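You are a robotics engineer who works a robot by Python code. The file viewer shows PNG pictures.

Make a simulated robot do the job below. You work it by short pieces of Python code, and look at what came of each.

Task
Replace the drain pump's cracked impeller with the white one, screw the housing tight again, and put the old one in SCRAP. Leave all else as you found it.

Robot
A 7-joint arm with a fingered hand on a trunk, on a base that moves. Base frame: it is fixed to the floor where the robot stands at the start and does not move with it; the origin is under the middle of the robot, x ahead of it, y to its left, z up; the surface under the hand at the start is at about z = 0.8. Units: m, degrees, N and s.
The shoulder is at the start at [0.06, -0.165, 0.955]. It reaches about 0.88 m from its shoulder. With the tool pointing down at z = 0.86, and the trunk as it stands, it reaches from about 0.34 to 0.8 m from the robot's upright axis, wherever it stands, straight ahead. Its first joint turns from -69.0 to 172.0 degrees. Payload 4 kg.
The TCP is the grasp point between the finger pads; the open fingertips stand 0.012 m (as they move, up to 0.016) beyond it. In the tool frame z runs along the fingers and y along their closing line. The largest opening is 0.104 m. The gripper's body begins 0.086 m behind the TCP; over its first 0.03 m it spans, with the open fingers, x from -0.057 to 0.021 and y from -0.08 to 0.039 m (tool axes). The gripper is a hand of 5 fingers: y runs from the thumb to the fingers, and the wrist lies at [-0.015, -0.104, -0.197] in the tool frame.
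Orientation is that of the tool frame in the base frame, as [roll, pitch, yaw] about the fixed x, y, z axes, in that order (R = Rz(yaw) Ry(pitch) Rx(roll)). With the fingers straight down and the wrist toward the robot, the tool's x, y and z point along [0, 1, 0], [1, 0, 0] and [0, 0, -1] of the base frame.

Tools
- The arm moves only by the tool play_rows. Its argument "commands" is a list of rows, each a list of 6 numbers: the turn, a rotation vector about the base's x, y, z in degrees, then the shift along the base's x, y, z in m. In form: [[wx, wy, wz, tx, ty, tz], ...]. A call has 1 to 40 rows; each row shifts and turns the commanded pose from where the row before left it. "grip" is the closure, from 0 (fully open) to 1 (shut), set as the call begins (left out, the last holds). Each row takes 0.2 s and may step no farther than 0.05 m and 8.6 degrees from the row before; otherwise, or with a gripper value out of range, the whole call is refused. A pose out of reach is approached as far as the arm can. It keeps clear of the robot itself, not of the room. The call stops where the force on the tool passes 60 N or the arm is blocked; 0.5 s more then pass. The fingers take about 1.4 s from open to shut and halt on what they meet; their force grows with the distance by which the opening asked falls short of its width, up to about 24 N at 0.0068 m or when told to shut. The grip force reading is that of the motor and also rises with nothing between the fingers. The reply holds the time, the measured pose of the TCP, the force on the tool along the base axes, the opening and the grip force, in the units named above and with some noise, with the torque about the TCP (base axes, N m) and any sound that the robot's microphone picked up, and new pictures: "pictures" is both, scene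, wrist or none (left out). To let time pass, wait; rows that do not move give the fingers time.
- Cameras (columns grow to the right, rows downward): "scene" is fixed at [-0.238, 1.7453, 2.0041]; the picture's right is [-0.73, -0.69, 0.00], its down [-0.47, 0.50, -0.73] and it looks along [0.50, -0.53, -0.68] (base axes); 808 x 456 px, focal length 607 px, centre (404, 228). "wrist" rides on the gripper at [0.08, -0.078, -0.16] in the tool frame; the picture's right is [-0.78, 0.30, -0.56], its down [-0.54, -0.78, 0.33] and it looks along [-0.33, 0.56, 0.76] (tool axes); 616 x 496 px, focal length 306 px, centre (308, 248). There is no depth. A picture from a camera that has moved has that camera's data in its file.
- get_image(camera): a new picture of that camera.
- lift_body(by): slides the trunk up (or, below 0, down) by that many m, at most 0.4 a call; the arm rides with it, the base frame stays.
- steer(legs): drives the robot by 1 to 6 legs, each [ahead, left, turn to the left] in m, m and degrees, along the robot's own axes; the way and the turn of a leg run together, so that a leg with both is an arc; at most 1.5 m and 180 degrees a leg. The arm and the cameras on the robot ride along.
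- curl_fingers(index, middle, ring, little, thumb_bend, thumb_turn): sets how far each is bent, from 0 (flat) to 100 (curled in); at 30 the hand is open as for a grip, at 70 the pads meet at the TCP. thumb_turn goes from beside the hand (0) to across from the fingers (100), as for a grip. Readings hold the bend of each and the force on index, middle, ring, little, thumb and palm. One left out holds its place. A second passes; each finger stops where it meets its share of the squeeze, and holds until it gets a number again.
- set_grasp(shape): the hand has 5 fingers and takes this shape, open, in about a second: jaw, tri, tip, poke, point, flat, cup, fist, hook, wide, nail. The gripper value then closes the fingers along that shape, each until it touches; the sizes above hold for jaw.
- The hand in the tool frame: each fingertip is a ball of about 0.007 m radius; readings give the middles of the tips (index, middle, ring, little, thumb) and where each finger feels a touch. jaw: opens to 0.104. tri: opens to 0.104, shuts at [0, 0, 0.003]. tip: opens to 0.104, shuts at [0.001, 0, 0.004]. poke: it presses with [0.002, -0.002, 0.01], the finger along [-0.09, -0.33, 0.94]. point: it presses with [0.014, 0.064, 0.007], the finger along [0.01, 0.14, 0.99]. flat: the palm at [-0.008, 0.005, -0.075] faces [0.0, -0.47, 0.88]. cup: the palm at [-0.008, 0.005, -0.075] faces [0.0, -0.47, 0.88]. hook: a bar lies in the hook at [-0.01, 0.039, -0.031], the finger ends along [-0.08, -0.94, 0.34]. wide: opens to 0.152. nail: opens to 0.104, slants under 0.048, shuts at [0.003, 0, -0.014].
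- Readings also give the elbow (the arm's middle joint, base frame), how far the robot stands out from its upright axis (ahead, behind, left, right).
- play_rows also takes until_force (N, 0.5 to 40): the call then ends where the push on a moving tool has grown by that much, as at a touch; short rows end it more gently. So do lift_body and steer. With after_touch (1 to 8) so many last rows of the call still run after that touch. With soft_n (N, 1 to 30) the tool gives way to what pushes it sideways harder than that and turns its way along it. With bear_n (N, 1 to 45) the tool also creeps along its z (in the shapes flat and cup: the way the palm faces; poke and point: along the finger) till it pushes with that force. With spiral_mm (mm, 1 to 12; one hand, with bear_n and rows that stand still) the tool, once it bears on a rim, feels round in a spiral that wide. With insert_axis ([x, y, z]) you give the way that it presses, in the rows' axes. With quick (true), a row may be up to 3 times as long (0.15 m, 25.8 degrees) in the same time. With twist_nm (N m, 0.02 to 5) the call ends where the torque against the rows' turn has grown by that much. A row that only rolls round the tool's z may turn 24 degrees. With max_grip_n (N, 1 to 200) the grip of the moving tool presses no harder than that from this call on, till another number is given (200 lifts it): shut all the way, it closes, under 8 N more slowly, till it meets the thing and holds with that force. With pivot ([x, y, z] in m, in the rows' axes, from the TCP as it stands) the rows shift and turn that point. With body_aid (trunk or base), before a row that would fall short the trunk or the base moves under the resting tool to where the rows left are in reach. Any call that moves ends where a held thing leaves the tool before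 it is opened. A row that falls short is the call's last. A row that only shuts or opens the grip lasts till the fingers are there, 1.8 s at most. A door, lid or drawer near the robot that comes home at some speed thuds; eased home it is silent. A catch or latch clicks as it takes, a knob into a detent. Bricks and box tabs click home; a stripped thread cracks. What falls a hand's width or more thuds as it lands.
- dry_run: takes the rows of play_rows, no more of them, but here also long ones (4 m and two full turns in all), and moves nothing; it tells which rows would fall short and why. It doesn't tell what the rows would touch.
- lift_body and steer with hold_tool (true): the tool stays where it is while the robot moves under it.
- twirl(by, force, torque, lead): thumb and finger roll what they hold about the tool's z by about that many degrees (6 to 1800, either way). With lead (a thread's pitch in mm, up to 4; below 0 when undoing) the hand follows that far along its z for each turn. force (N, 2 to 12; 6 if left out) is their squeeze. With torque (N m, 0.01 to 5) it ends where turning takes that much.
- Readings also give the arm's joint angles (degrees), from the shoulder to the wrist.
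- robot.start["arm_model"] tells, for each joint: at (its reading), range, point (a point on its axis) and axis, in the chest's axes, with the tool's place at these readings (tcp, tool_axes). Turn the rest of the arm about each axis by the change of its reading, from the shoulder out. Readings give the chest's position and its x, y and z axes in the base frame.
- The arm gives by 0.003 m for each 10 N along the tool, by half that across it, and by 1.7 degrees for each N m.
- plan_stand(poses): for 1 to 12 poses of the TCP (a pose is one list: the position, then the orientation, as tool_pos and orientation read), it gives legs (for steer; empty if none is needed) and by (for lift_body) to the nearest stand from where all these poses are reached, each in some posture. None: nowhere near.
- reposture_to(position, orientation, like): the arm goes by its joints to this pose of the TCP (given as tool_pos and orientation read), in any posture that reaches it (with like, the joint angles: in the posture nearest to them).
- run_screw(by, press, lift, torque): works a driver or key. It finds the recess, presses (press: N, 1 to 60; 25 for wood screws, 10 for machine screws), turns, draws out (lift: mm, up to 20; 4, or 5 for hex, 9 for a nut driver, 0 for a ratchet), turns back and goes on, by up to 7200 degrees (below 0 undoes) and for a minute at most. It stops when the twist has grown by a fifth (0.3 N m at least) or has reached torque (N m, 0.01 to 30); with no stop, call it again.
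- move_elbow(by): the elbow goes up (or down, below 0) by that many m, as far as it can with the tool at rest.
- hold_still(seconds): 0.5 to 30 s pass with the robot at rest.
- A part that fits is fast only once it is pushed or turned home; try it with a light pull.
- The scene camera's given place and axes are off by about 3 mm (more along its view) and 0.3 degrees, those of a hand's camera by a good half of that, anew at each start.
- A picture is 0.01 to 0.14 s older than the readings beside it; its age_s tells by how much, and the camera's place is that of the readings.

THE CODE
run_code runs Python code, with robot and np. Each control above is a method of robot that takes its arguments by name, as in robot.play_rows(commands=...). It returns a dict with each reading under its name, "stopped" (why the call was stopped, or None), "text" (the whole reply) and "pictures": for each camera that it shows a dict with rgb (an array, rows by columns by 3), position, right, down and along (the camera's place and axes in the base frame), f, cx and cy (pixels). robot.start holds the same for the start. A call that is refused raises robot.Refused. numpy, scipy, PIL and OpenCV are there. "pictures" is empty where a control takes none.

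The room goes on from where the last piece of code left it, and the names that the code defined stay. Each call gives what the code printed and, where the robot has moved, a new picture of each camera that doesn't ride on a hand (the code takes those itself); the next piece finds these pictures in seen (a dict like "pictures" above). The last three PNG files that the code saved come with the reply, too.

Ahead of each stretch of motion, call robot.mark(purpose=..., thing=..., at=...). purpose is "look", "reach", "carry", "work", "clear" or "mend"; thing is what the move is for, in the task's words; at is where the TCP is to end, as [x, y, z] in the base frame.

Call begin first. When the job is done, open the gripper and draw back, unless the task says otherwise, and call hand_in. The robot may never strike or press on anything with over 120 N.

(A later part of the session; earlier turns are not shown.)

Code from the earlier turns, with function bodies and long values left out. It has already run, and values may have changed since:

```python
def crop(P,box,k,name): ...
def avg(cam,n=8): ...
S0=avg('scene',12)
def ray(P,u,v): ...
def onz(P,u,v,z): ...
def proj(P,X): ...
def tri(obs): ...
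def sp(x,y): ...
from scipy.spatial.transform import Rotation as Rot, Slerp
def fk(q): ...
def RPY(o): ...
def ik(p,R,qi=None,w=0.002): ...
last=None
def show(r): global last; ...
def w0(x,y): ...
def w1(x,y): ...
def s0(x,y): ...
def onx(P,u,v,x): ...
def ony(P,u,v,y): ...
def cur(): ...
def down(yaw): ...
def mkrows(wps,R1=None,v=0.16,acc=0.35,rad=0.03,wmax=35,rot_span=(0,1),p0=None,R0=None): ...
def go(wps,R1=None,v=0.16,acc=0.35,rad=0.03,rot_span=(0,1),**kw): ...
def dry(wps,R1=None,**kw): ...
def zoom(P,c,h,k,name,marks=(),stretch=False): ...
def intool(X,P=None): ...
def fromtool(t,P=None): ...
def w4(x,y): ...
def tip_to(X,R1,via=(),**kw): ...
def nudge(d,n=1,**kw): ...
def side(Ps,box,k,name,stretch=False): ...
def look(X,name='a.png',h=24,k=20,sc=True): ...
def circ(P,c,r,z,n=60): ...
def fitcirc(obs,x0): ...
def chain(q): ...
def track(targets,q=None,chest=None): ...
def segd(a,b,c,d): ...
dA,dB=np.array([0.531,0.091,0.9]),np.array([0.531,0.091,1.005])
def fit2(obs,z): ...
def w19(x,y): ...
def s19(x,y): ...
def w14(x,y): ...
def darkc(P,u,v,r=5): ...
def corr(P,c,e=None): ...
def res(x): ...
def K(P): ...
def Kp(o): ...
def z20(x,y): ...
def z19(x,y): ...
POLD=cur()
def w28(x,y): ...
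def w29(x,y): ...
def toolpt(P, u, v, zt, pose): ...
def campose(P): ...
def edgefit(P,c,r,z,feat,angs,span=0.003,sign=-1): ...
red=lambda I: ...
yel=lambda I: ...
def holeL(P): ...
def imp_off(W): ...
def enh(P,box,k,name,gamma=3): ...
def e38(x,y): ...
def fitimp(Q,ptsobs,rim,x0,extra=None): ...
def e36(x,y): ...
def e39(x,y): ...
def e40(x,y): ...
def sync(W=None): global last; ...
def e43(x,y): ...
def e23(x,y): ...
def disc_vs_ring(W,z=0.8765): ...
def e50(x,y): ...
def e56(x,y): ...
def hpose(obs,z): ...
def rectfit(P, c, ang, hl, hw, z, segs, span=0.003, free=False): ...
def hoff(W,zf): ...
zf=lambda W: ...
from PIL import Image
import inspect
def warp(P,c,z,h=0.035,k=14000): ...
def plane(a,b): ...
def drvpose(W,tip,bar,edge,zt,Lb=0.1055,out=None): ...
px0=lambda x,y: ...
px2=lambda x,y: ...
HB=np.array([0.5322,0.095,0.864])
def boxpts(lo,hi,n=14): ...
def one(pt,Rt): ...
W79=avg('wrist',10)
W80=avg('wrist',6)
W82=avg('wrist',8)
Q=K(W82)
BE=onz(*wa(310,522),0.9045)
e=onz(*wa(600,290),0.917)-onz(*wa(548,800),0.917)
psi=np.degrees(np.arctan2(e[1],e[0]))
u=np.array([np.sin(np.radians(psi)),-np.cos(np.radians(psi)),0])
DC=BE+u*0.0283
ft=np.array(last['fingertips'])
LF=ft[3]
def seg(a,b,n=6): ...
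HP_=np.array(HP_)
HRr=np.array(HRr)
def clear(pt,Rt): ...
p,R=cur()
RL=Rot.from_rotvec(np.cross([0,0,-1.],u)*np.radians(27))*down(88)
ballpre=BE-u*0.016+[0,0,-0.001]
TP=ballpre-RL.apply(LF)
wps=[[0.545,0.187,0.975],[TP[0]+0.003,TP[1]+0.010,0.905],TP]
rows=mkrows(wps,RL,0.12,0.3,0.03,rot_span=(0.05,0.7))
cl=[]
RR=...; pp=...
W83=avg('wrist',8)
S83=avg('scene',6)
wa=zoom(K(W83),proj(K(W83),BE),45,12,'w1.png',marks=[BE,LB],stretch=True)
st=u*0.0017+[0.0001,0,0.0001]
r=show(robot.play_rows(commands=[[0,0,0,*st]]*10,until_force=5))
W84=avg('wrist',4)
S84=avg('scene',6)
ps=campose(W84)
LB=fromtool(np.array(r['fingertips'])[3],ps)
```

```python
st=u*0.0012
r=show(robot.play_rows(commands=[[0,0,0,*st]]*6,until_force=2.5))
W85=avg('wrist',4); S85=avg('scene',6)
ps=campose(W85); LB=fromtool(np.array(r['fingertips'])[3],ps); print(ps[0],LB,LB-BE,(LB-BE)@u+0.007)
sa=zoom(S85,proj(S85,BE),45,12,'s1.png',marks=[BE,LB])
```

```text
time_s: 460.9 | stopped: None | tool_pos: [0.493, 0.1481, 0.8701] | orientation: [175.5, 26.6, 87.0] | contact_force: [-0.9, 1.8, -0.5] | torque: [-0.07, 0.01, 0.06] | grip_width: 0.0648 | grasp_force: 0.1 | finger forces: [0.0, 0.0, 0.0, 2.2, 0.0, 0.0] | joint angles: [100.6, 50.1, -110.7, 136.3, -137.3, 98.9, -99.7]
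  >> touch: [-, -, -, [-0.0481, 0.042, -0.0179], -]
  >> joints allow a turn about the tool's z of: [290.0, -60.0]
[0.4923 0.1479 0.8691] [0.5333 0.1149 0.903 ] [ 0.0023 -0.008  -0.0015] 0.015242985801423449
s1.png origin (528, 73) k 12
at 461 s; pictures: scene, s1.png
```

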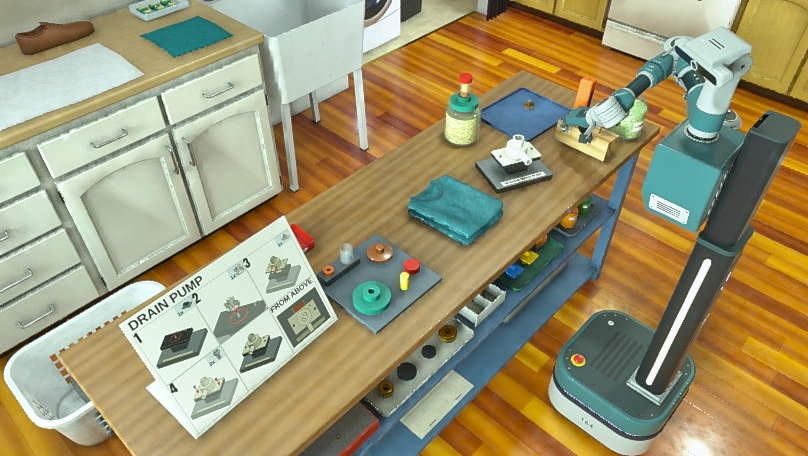

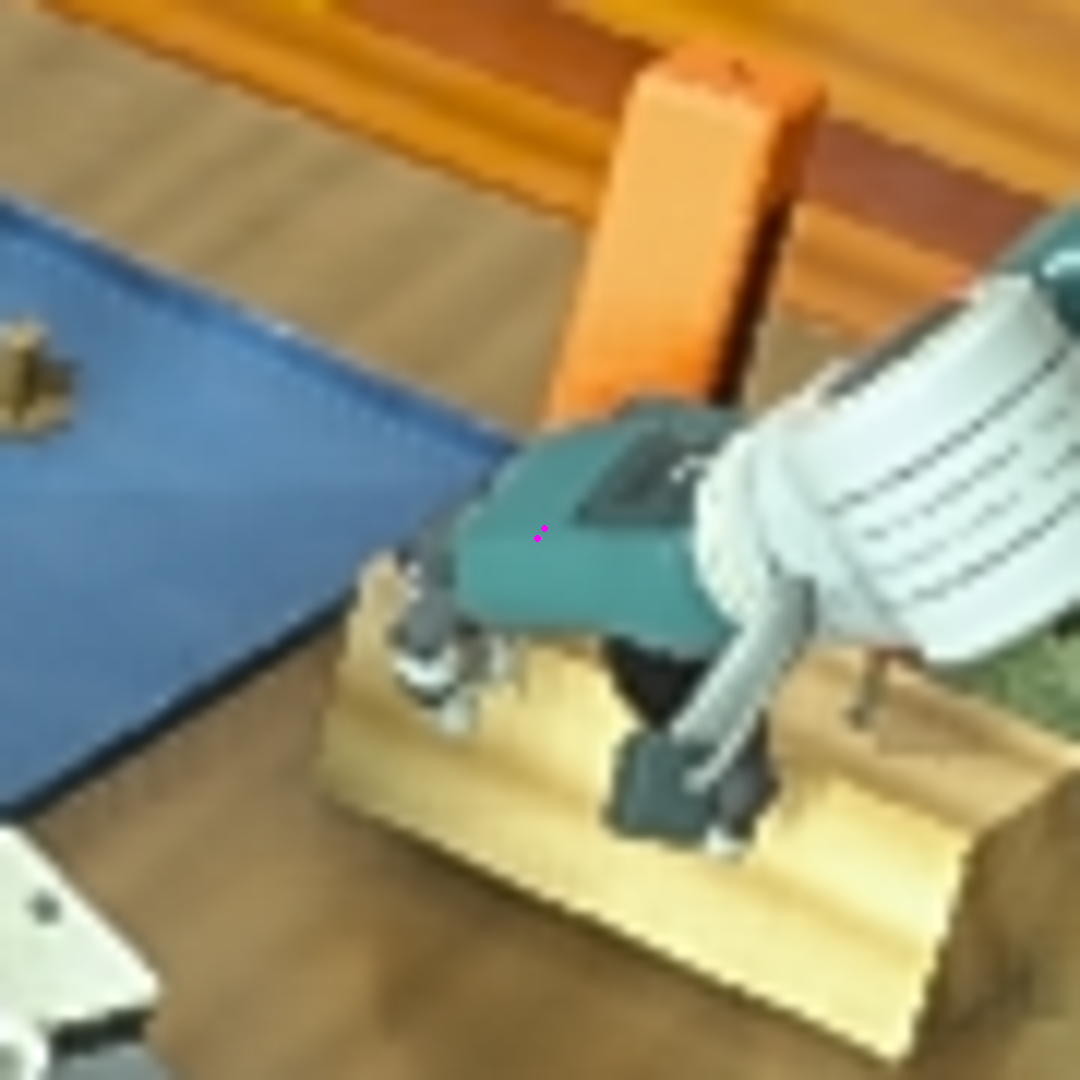

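```python
robot.mark(purpose='clear',thing="screwdriver's direction bar",at=list(ps[0]-u*0.03))
rows=[[0,0,0,*(-u*d)] for d in (0.001,0.0015,0.0015,0.0015,0.0015,0.0015,0.002,0.002,0.003,0.005,0.006,0.004)]
r=show(robot.play_rows(commands=rows))
W86=avg('wrist',6); S86=avg('scene',8)
ps=campose(W86); LB=fromtool(np.array(r['fingertips'])[3],ps); print(ps[0],LB,LB-BE,(LB-BE)@u+0.007)
sa=zoom(S86,proj(S86,BE),45,12,'s1.png',marks=[BE,LB])
wa=zoom(K(W86),proj(K(W86),BE),60,9,'w1.png',marks=[BE,LB],stretch=True)
```

```text
time_s: 463.9 | stopped: None | tool_pos: [0.4868, 0.1792, 0.8694] | orientation: [175.4, 26.3, 86.8] | contact_force: [0.3, -0.4, 0.5] | torque: [0.02, 0.03, 0.0] | grip_width: 0.0648 | grasp_force: 0.0 | finger forces: [0.1, 0.0, 0.0, 0.0, 0.0, 0.0] | joint angles: [99.4, 43.7, -108.8, 135.7, -134.8, 102.7, -95.4]
  >> joints allow a turn about the tool's z of: [280.0, -60.0]
[0.488  0.1788 0.8706] [0.5278 0.1458 0.903 ] [-0.0032  0.0229 -0.0015] -0.016116406556755884
s1.png origin (528, 73) k 12
w1.png origin (328, 231) k 9
at 464 s; pictures: scene, s1.png, w1.png
```

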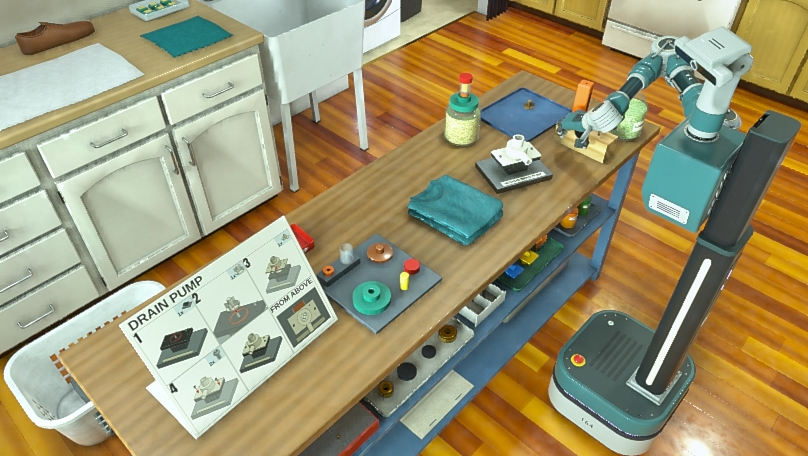

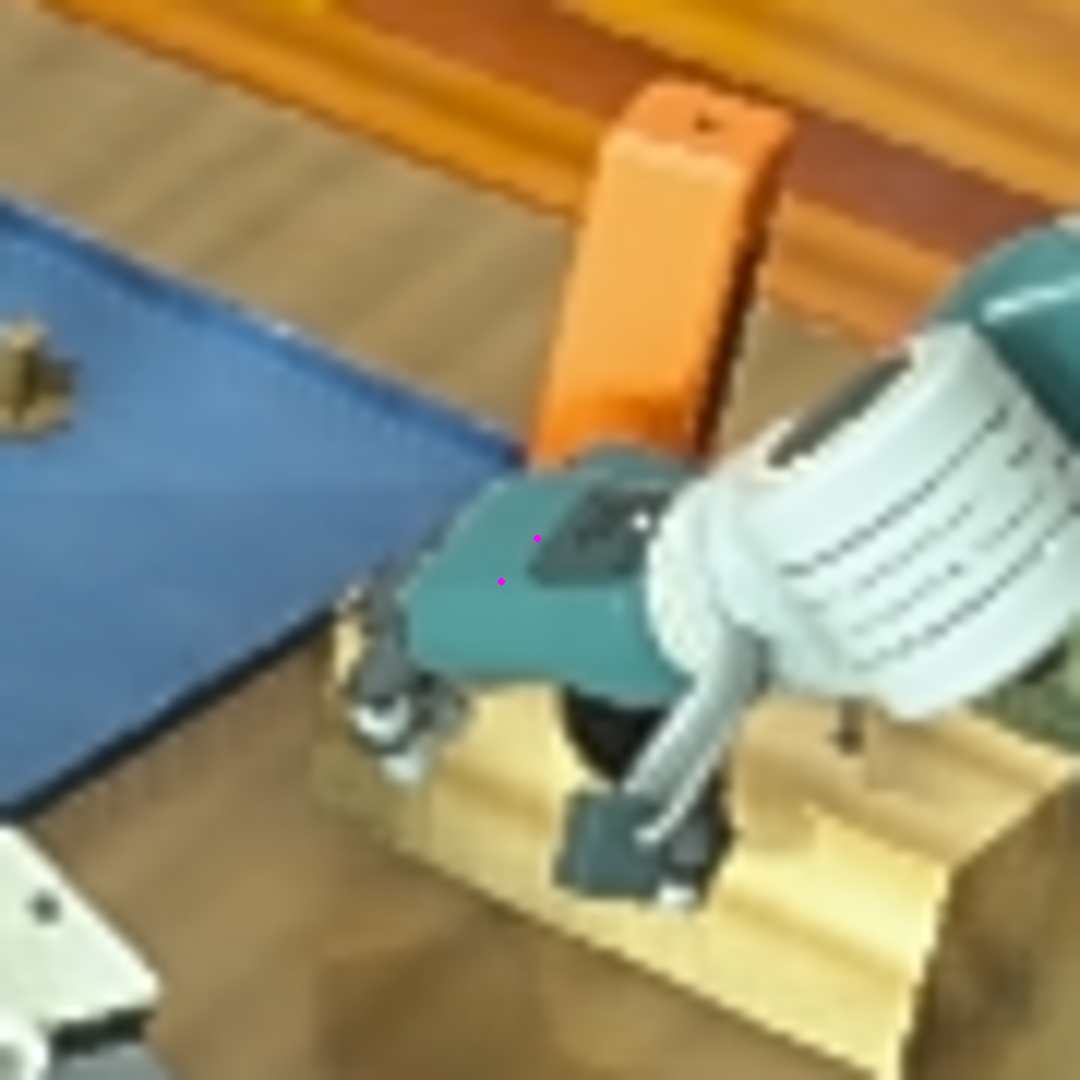

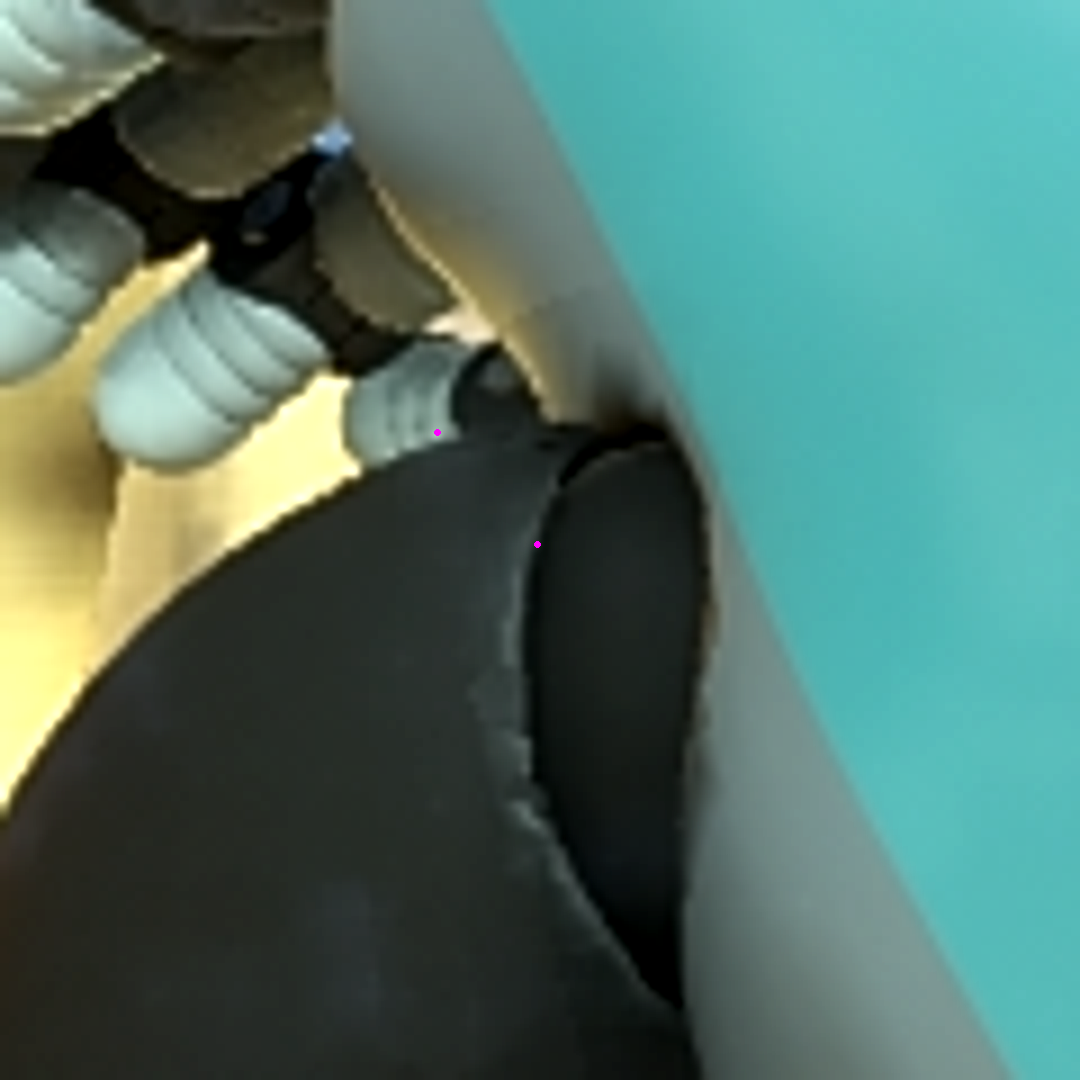

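```python
d=np.array([0.5290,0.1310,0.9125])-LB
robot.mark(purpose='mend',thing="screwdriver's direction bar",at=list(ps[0]+d+[0.002,-0.013,-0.004]))
rows=[[0,0,0,*(d*f)] for f in (0.2,0.3,0.3,0.2)]+[[0,0,0,0.0002,-0.0013,-0.0004]]*10
r=show(robot.play_rows(commands=rows,until_force=5))
W87=avg('wrist',4); S87=avg('scene',8)
ps=campose(W87); LB=fromtool(np.array(r['fingertips'])[3],ps); print(ps[0],LB,LB-BE,(LB-BE)@u+0.005)
sa=zoom(S87,proj(S87,BE),45,12,'s1.png',marks=[BE,LB])
```

```text
time_s: 467.1 | stopped: None | tool_pos: [0.4909, 0.1508, 0.8763] | orientation: [175.4, 26.4, 86.9] | contact_force: [1.0, 0.8, 0.1] | torque: [-0.04, 0.02, 0.02] | grip_width: 0.0648 | grasp_force: 0.0 | finger forces: [0.1, 0.0, 0.0, 0.3, 0.0, 0.0] | joint angles: [100.9, 49.8, -109.7, 136.6, -136.3, 99.6, -99.8]
  >> touch: [-, -, -, [-0.044, 0.0345, -0.0181], -]
  >> joints allow a turn about the tool's z of: [290.0, -60.0]
[0.4903 0.1492 0.8759] [0.5301 0.1163 0.9083] [-0.0009 -0.0066  0.0038] 0.011390245877122191
s1.png origin (528, 73) k 12
at 467 s; pictures: scene, s1.png
```

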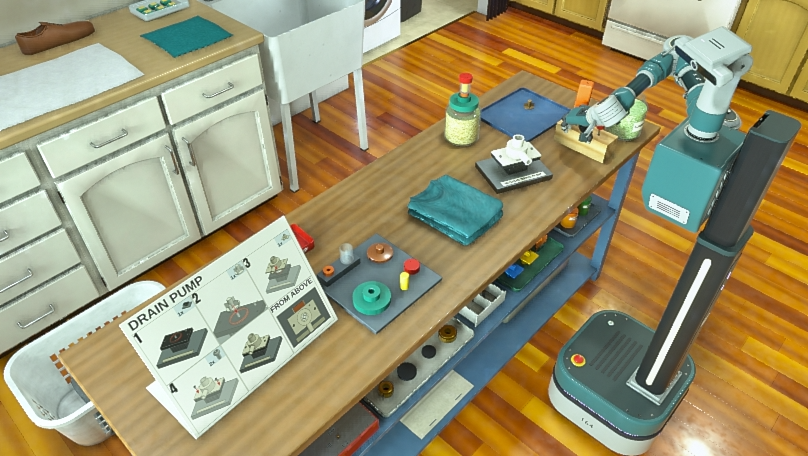

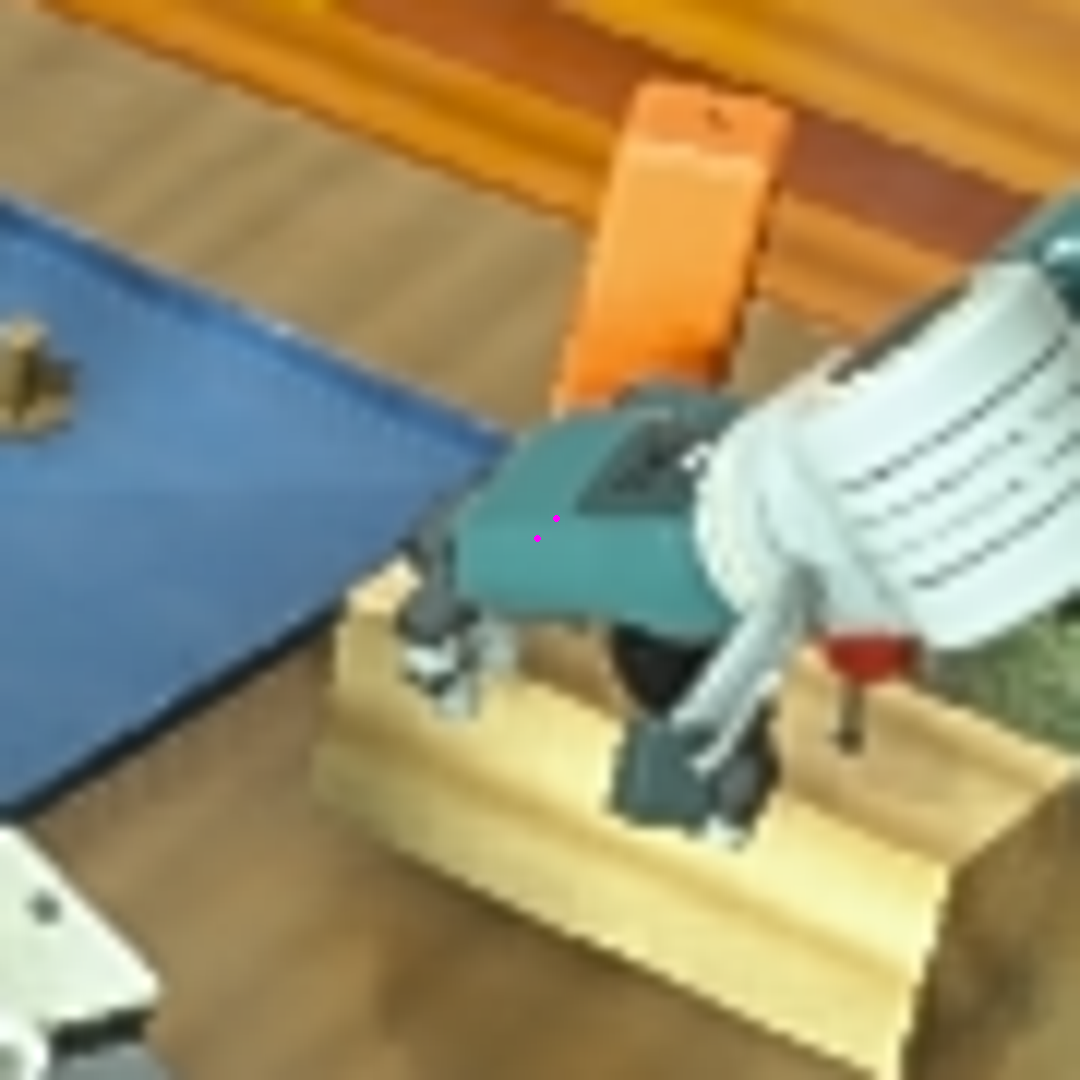

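```python
S87=avg('scene',16)
im=np.hstack([P['rgb'][74:104,570:600] for P in (S0,S83,S86,S87)])
im=Image.fromarray(im).resize((im.shape[1]*16,im.shape[0]*16),Image.BICUBIC); im.save('cmp.png')
out=[]
for P in (S0,S83,S86,S87):
    out.append(warp(P,(0.532,0.093),1.026,0.05,4800))
Image.fromarray(np.hstack(out)).save('cmp2.png')
```

```text
at 467 s; pictures: cmp.png, cmp2.png
```

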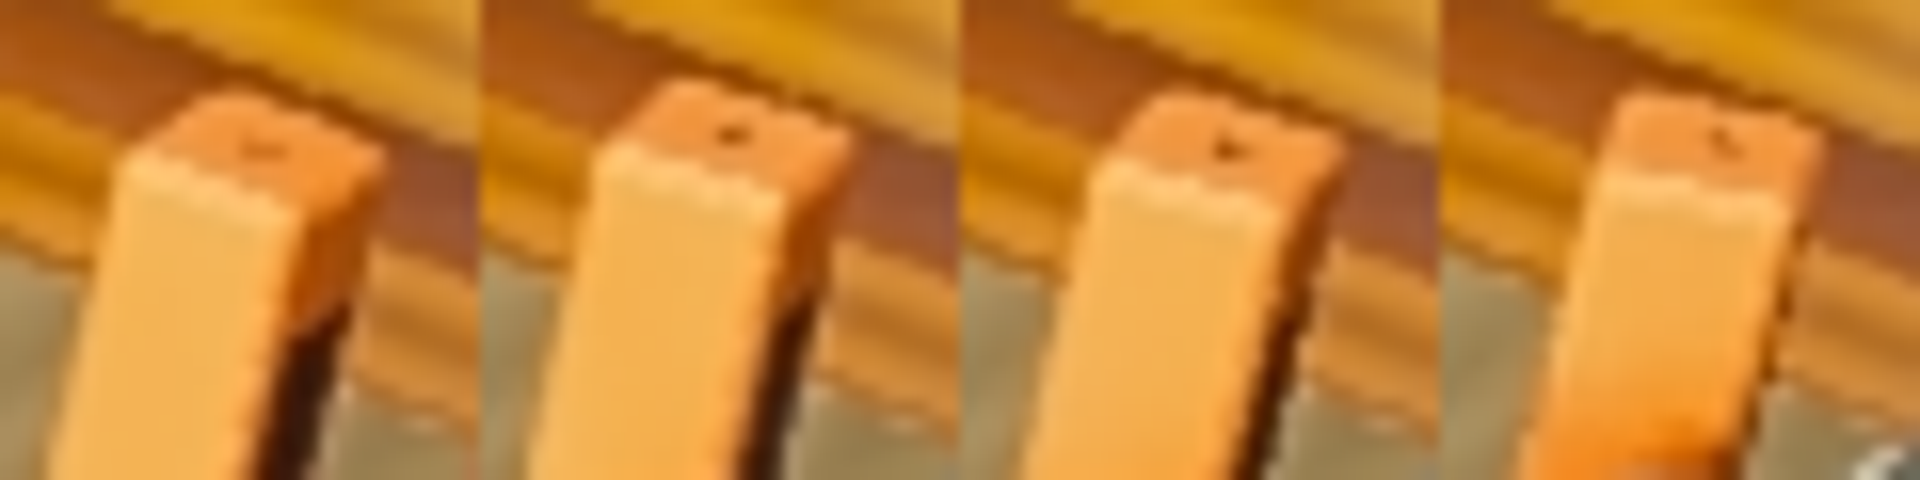

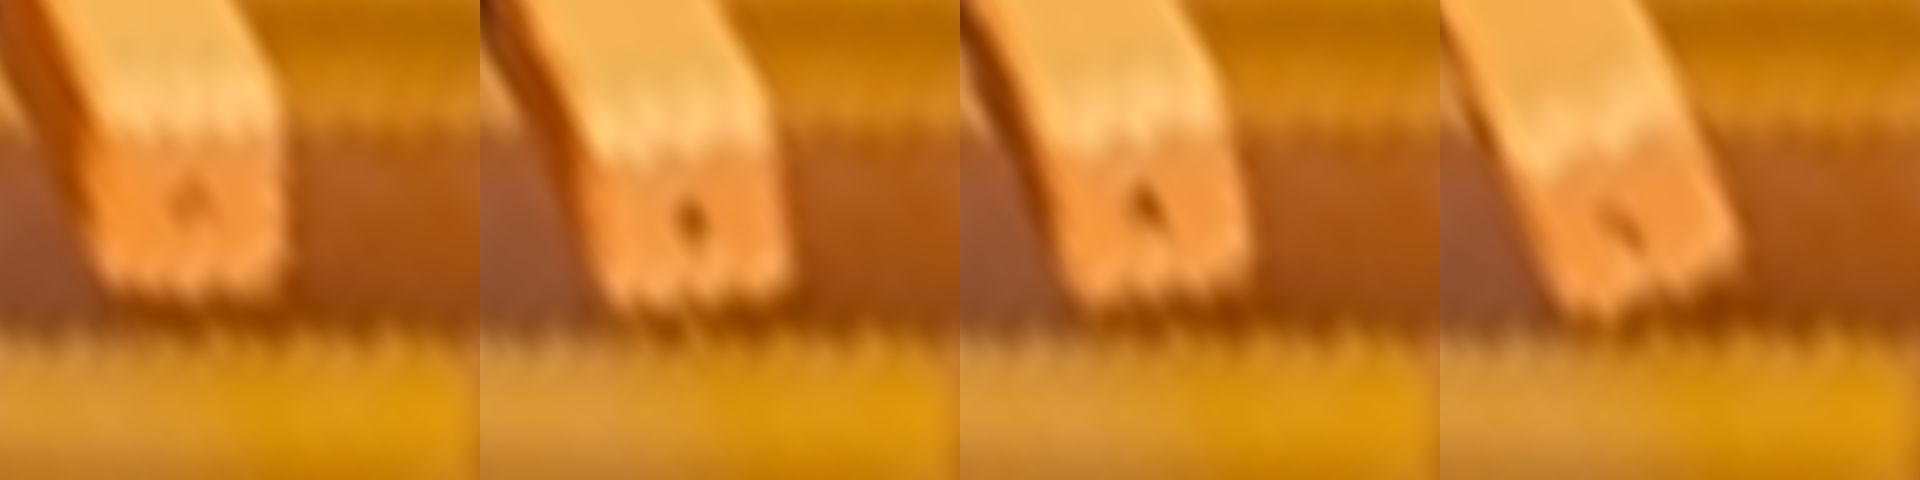

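```python
Rn=ps[1]
for cand in ([0.510,0.140,0.930],[0.510,0.140,0.940],[0.510,0.138,0.935]):
    tc=np.array(cand)-Rn.apply(LF)
    Pq=dict(K(W87)); Pq['position']=Pq['position']+tc-ps[0]
    print(cand,proj(Pq,[0.5175,0.1196,0.909])*2)
d=np.array([0.510,0.138,0.935])-LB
robot.mark(purpose='mend',thing="screwdriver's direction bar",at=list(ps[0]+d))
sync(W87); p,R=cur()
r=go([p+[0.001,0.021,0.001],p+d],None,v=0.06,acc=0.2,rad=0.008)
W88=avg('wrist',12); S88=avg('scene',12)
ps=campose(W88); LB=fromtool(np.array(r['fingertips'])[3],ps); print(ps[0],LB)
wa=zoom(K(W88),proj(K(W88),[0.5175,0.1196,0.909]),45,12,'w1.png',marks=[[0.5175,0.1196,0.909],HB,LB],stretch=True)
Image.fromarray(warp(S88,(0.532,0.093),1.026,0.05,4800)).save('cmp2.png')
```

```text
[0.51, 0.14, 0.93] [724.3371 574.0701]
[0.51, 0.14, 0.94] [701.656  575.3425]
[0.51, 0.138, 0.935] [711.2033 572.1414]
time_s: 468.6 | stopped: None | tool_pos: [0.47, 0.172, 0.9027] | orientation: [175.3, 26.3, 86.8] | contact_force: [-0.8, 0.5, 0.4] | torque: [0.02, -0.01, -0.01] | grip_width: 0.0648 | grasp_force: 0.0 | finger forces: [0.0, 0.1, 0.1, 0.1, 0.0, 0.1] | joint angles: [103.7, 45.9, -106.6, 139.7, -129.6, 104.7, -95.9]
  >> joints allow a turn about the tool's z of: [280.0, -60.0]
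[0.471  0.1726 0.9033] [0.5108 0.1396 0.9358]
w1.png origin (308, 243) k 12
at 469 s; pictures: scene, w1.png, cmp2.png
```

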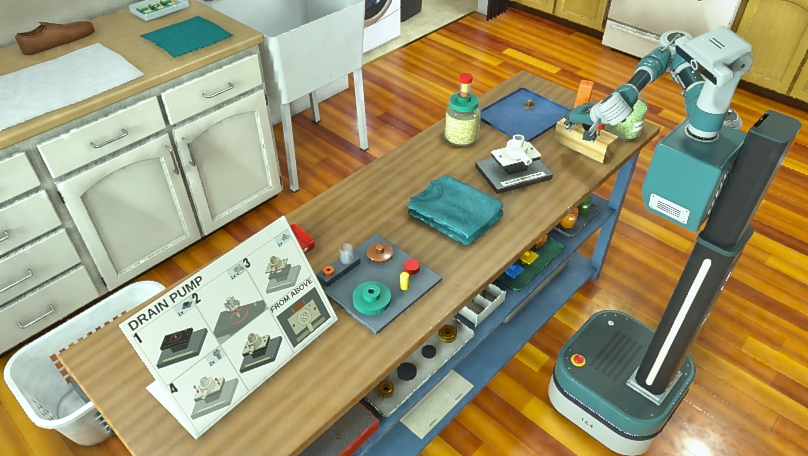

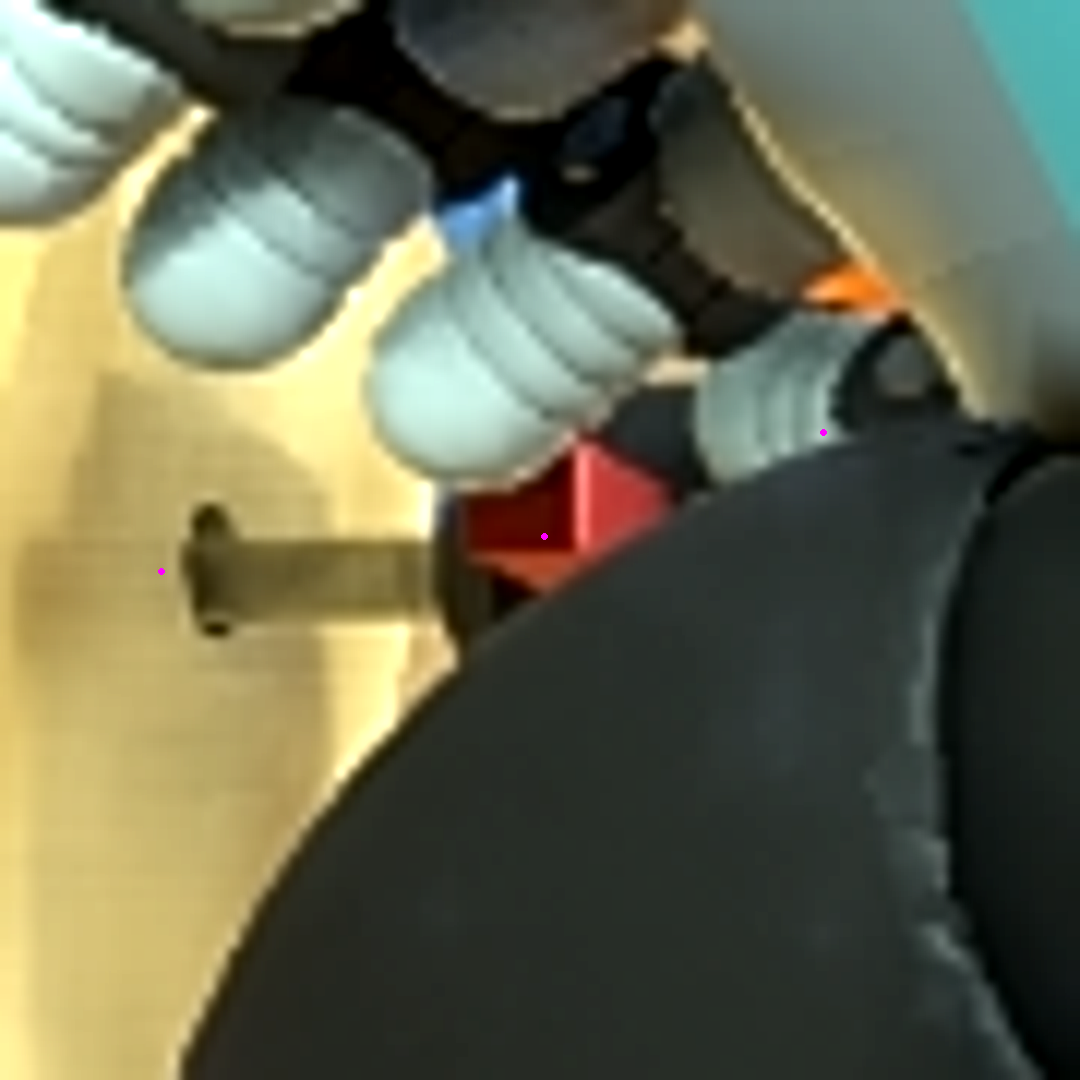

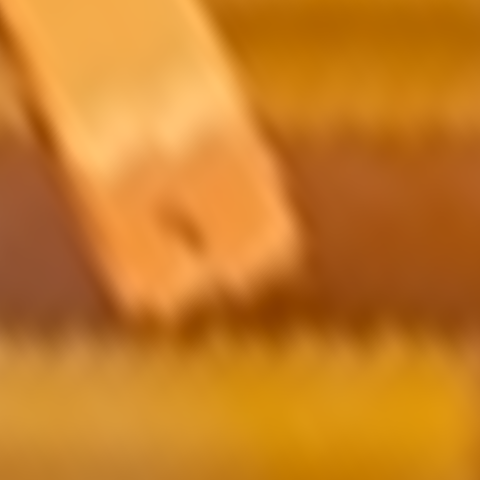

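```python
Q=K(W88); ft=np.array(r['fingertips']); print(ft)
for t in ft[:4]: print((proj(Q,fromtool(t,ps))-[308,243])*12)
def atdist(px,X): 
    d=ray(*px); return Q['position']+d*((np.asarray(X)-Q['position'])@d)
LBv=atdist(wa(778,405),LB); print('little, seen',LBv,LBv-LB)
for nm,px,t in (('ring',(450,400),ft[2]),('mid',(213,283),ft[1])):
    X=fromtool(t,ps); print(nm,atdist(wa(*px),X)-X)
hole=atdist(wa(208,570),HB); print('hole',hole)
for z in (0.904,0.908,0.912,0.916):
    B=onz(*wa(520,496),z); a=onz(*wa(585,438),z+0.0045); b=onz(*wa(672,495),z+0.0045); c=onz(*wa(578,552),z+0.0045)
    print(z,B,'r',np.hypot(*(B-hole)[:2]).round(4),'width',np.linalg.norm(a-c).round(4),'hdg edge',np.degrees(np.arctan2((a-c)[1],(a-c)[0])).round(),'side',np.degrees(np.arctan2(-(a-b)[0],(a-b)[1])).round())
nose=atdist(wa(440,578),[0.5305,0.094,0.89]); print('shaft top',nose)
```

```text
[[ 0.0057  0.04    0.0042]
 [-0.0108  0.0407  0.0041]
 [-0.0281  0.0405  0.    ]
 [-0.0419  0.0427 -0.012 ]
 [-0.0006 -0.0422  0.0032]]
[ 58.4395 138.5517]
[270.1912 271.6313]
[519.7776 399.4592]
[823.0547 432.025 ]
little, seen [0.5119 0.1413 0.9334] [ 0.0011  0.0017 -0.0024]
ring [-0.0007  0.0015 -0.0039]
mid [-0.0012  0.001  -0.0032]
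hole [0.5331 0.0935 0.8674]
0.904 [0.5246 0.1141 0.904 ] r 0.0223 width 0.0087 hdg edge 12.0 side 19.0
0.908 [0.5191 0.1223 0.908 ] r 0.032 width 0.0083 hdg edge 12.0 side 19.0
0.912 [0.5136 0.1306 0.912 ] r 0.0418 width 0.0079 hdg edge 12.0 side 19.0
0.916 [0.5082 0.1388 0.916 ] r 0.0516 width 0.0076 hdg edge 12.0 side 19.0
shaft top [0.5305 0.0946 0.8888]
at 469 s; pictures: none, as the robot has not moved
```

```python
B=np.array([0.520,0.121,0.9074]); n_=np.array([-0.37,0.929,0]); lat=np.array([0.929,0.37,0])
pre=B+n_*0.011-lat*0.0015+[0,0,0.0015]
sync(W88); p,R=cur(); d=pre-LB
robot.mark(purpose='work',thing="screwdriver's direction bar",at=list(p+d-n_*0.015))
r=go([p+[d[0]*0.5,d[1]*0.3,d[2]*0.8],p+d],None,v=0.05,acc=0.2,rad=0.01)
W89=avg('wrist',10); ps=campose(W89); LB=fromtool(np.array(r['fingertips'])[3],ps); e=pre-LB; print(LB,'error',e@n_,e@lat,e[2])
cor=lat*(e@lat)*0.7+[0,0,e[2]*0.7]
rows=[[0,0,0,*(-n_*0.0015+cor/2)]]*2+[[0,0,0,*(-n_*0.0012+[0,0,-0.00025])]]*10
r=show(robot.play_rows(commands=rows,until_force=5.5))
W90=avg('wrist',6); S90=avg('scene',12)
ps=campose(W90); LB=fromtool(np.array(r['fingertips'])[3],ps); print(LB,(LB-B)@n_,(LB-B)@lat)
sa=zoom(S90,proj(S90,BE),45,12,'s1.png')
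Image.fromarray(warp(S90,(0.532,0.093),1.026,0.05,4800)).save('cmp2.png')
```

```text
time_s: 469.9 | stopped: None | tool_pos: [0.4738, 0.1638, 0.8761] | orientation: [175.4, 26.3, 86.9] | contact_force: [0.0, -0.5, -0.4] | torque: [0.0, 0.0, 0.02] | grip_width: 0.0648 | grasp_force: 0.0 | finger forces: [0.0, 0.1, 0.0, 0.0, 0.0, 0.1] | joint angles: [100.8, 47.2, -109.9, 139.0, -135.1, 102.6, -95.7]
  >> joints allow a turn about the tool's z of: [280.0, -60.0]
[0.5136 0.1302 0.9085] error 0.00011711422366817571 0.0010234159862431763 0.000388442447221915
time_s: 472.5 | stopped: None | tool_pos: [0.4811, 0.1518, 0.8749] | orientation: [175.3, 26.6, 87.0] | contact_force: [-0.6, 1.5, 0.4] | torque: [-0.07, -0.02, 0.06] | grip_width: 0.0648 | grasp_force: 0.1 | finger forces: [0.0, 0.0, 0.0, 1.6, 0.1, 0.0] | joint angles: [101.1, 49.8, -110.8, 138.4, -136.8, 100.4, -98.2]
  >> touch: [-, -, -, [-0.045, 0.0474, -0.008], -]
  >> joints allow a turn about the tool's z of: [290.0, -60.0]
  >> heard: click
[0.5223 0.1193 0.9069] -0.0023749771370322284 0.0014879360192408854
s1.png origin (528, 73) k 12
at 473 s; pictures: scene, s1.png, cmp2.png
```

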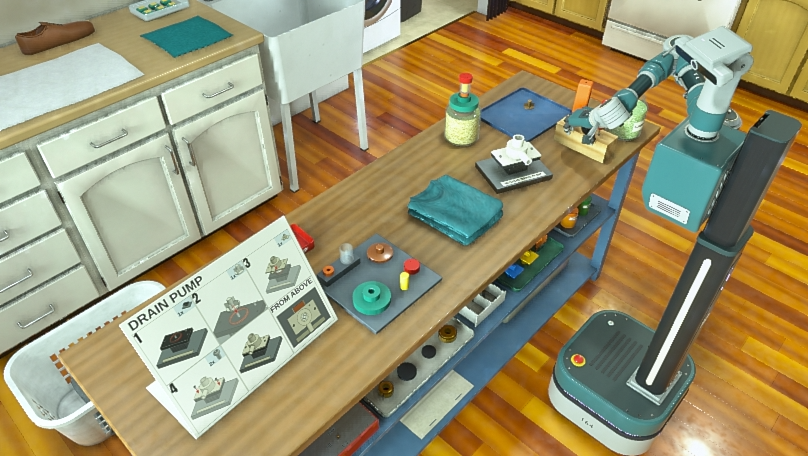

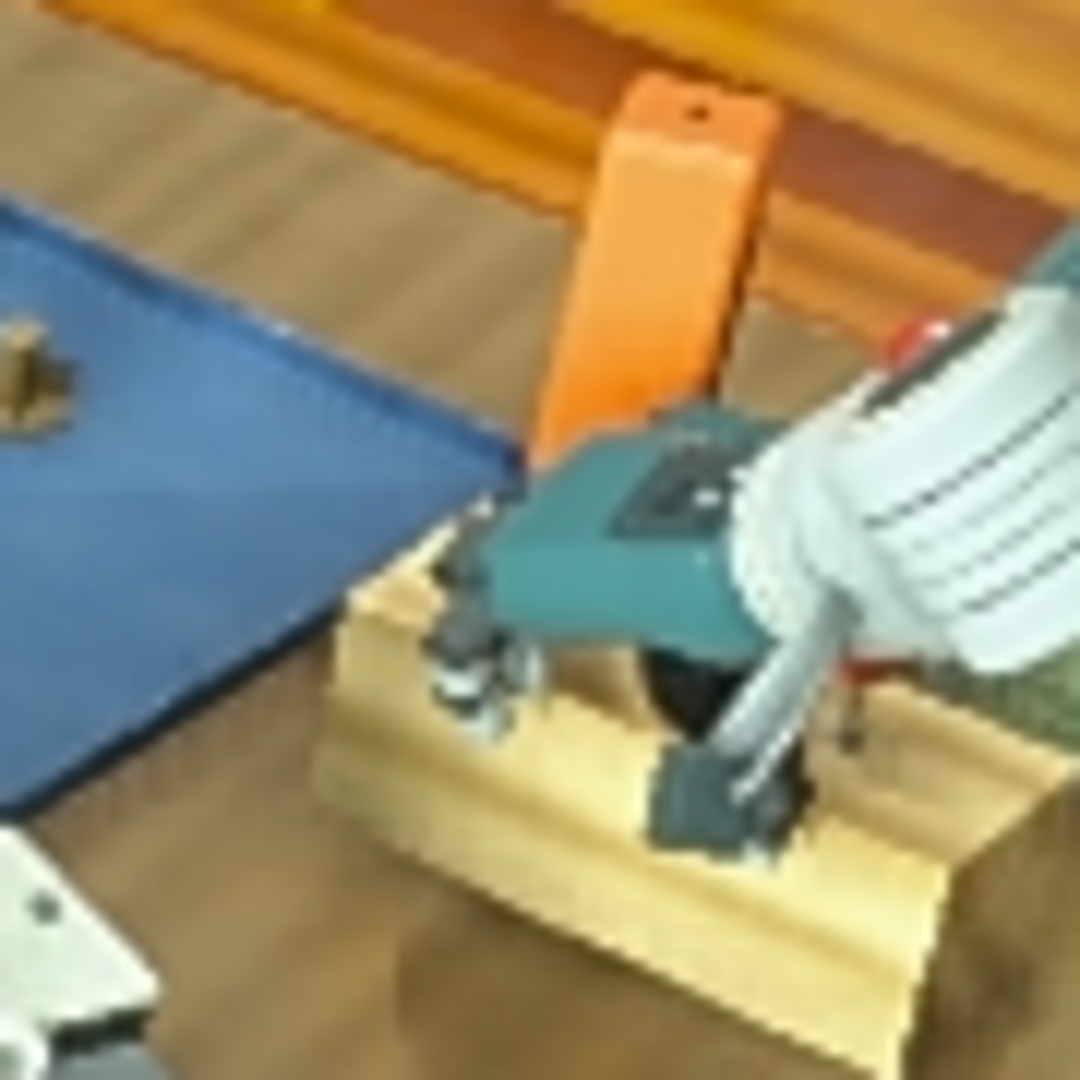

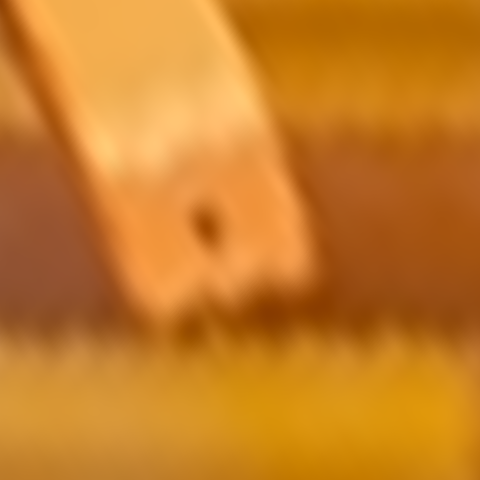

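```python
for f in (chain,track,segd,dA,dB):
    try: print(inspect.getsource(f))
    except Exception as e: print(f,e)
print(POLD)
z1=zoom(K(W79),(270,190),20,24,'z1.png',marks=[[0.765,0.018,0.83]],stretch=True)
z2=zoom(K(W80),(300,174),20,24,'z2.png',marks=[[0.765,0.018,0.83]],stretch=True)
Image.fromarray(np.hstack([np.array(Image.open(f'z{i}.png')) for i in (1,2)])).save('z.png')
```

```text
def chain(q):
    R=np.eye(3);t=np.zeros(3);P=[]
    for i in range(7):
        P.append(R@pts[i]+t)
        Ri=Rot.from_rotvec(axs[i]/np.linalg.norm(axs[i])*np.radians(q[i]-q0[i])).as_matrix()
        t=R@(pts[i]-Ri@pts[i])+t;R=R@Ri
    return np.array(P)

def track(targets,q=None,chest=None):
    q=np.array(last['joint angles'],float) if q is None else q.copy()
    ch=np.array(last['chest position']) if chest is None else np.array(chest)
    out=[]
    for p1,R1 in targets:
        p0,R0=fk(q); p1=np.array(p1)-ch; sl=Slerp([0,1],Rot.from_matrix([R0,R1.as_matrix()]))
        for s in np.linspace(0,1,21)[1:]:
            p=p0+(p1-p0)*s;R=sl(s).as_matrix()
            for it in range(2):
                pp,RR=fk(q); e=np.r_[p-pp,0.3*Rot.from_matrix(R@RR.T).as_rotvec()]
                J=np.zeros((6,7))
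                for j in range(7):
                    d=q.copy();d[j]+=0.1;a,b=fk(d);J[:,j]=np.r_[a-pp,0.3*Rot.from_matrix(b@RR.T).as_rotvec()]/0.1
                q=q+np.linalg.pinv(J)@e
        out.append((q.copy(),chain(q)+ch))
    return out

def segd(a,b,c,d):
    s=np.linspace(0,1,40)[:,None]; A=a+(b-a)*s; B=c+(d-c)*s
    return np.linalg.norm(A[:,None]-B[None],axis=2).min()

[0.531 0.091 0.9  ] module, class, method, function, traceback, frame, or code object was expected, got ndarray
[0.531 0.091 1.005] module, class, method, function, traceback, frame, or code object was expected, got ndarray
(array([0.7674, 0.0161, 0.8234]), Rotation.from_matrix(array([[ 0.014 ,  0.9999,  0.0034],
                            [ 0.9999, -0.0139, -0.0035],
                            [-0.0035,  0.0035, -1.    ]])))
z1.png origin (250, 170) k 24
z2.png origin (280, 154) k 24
at 473 s; pictures: z1.png, z2.png, z.png
```

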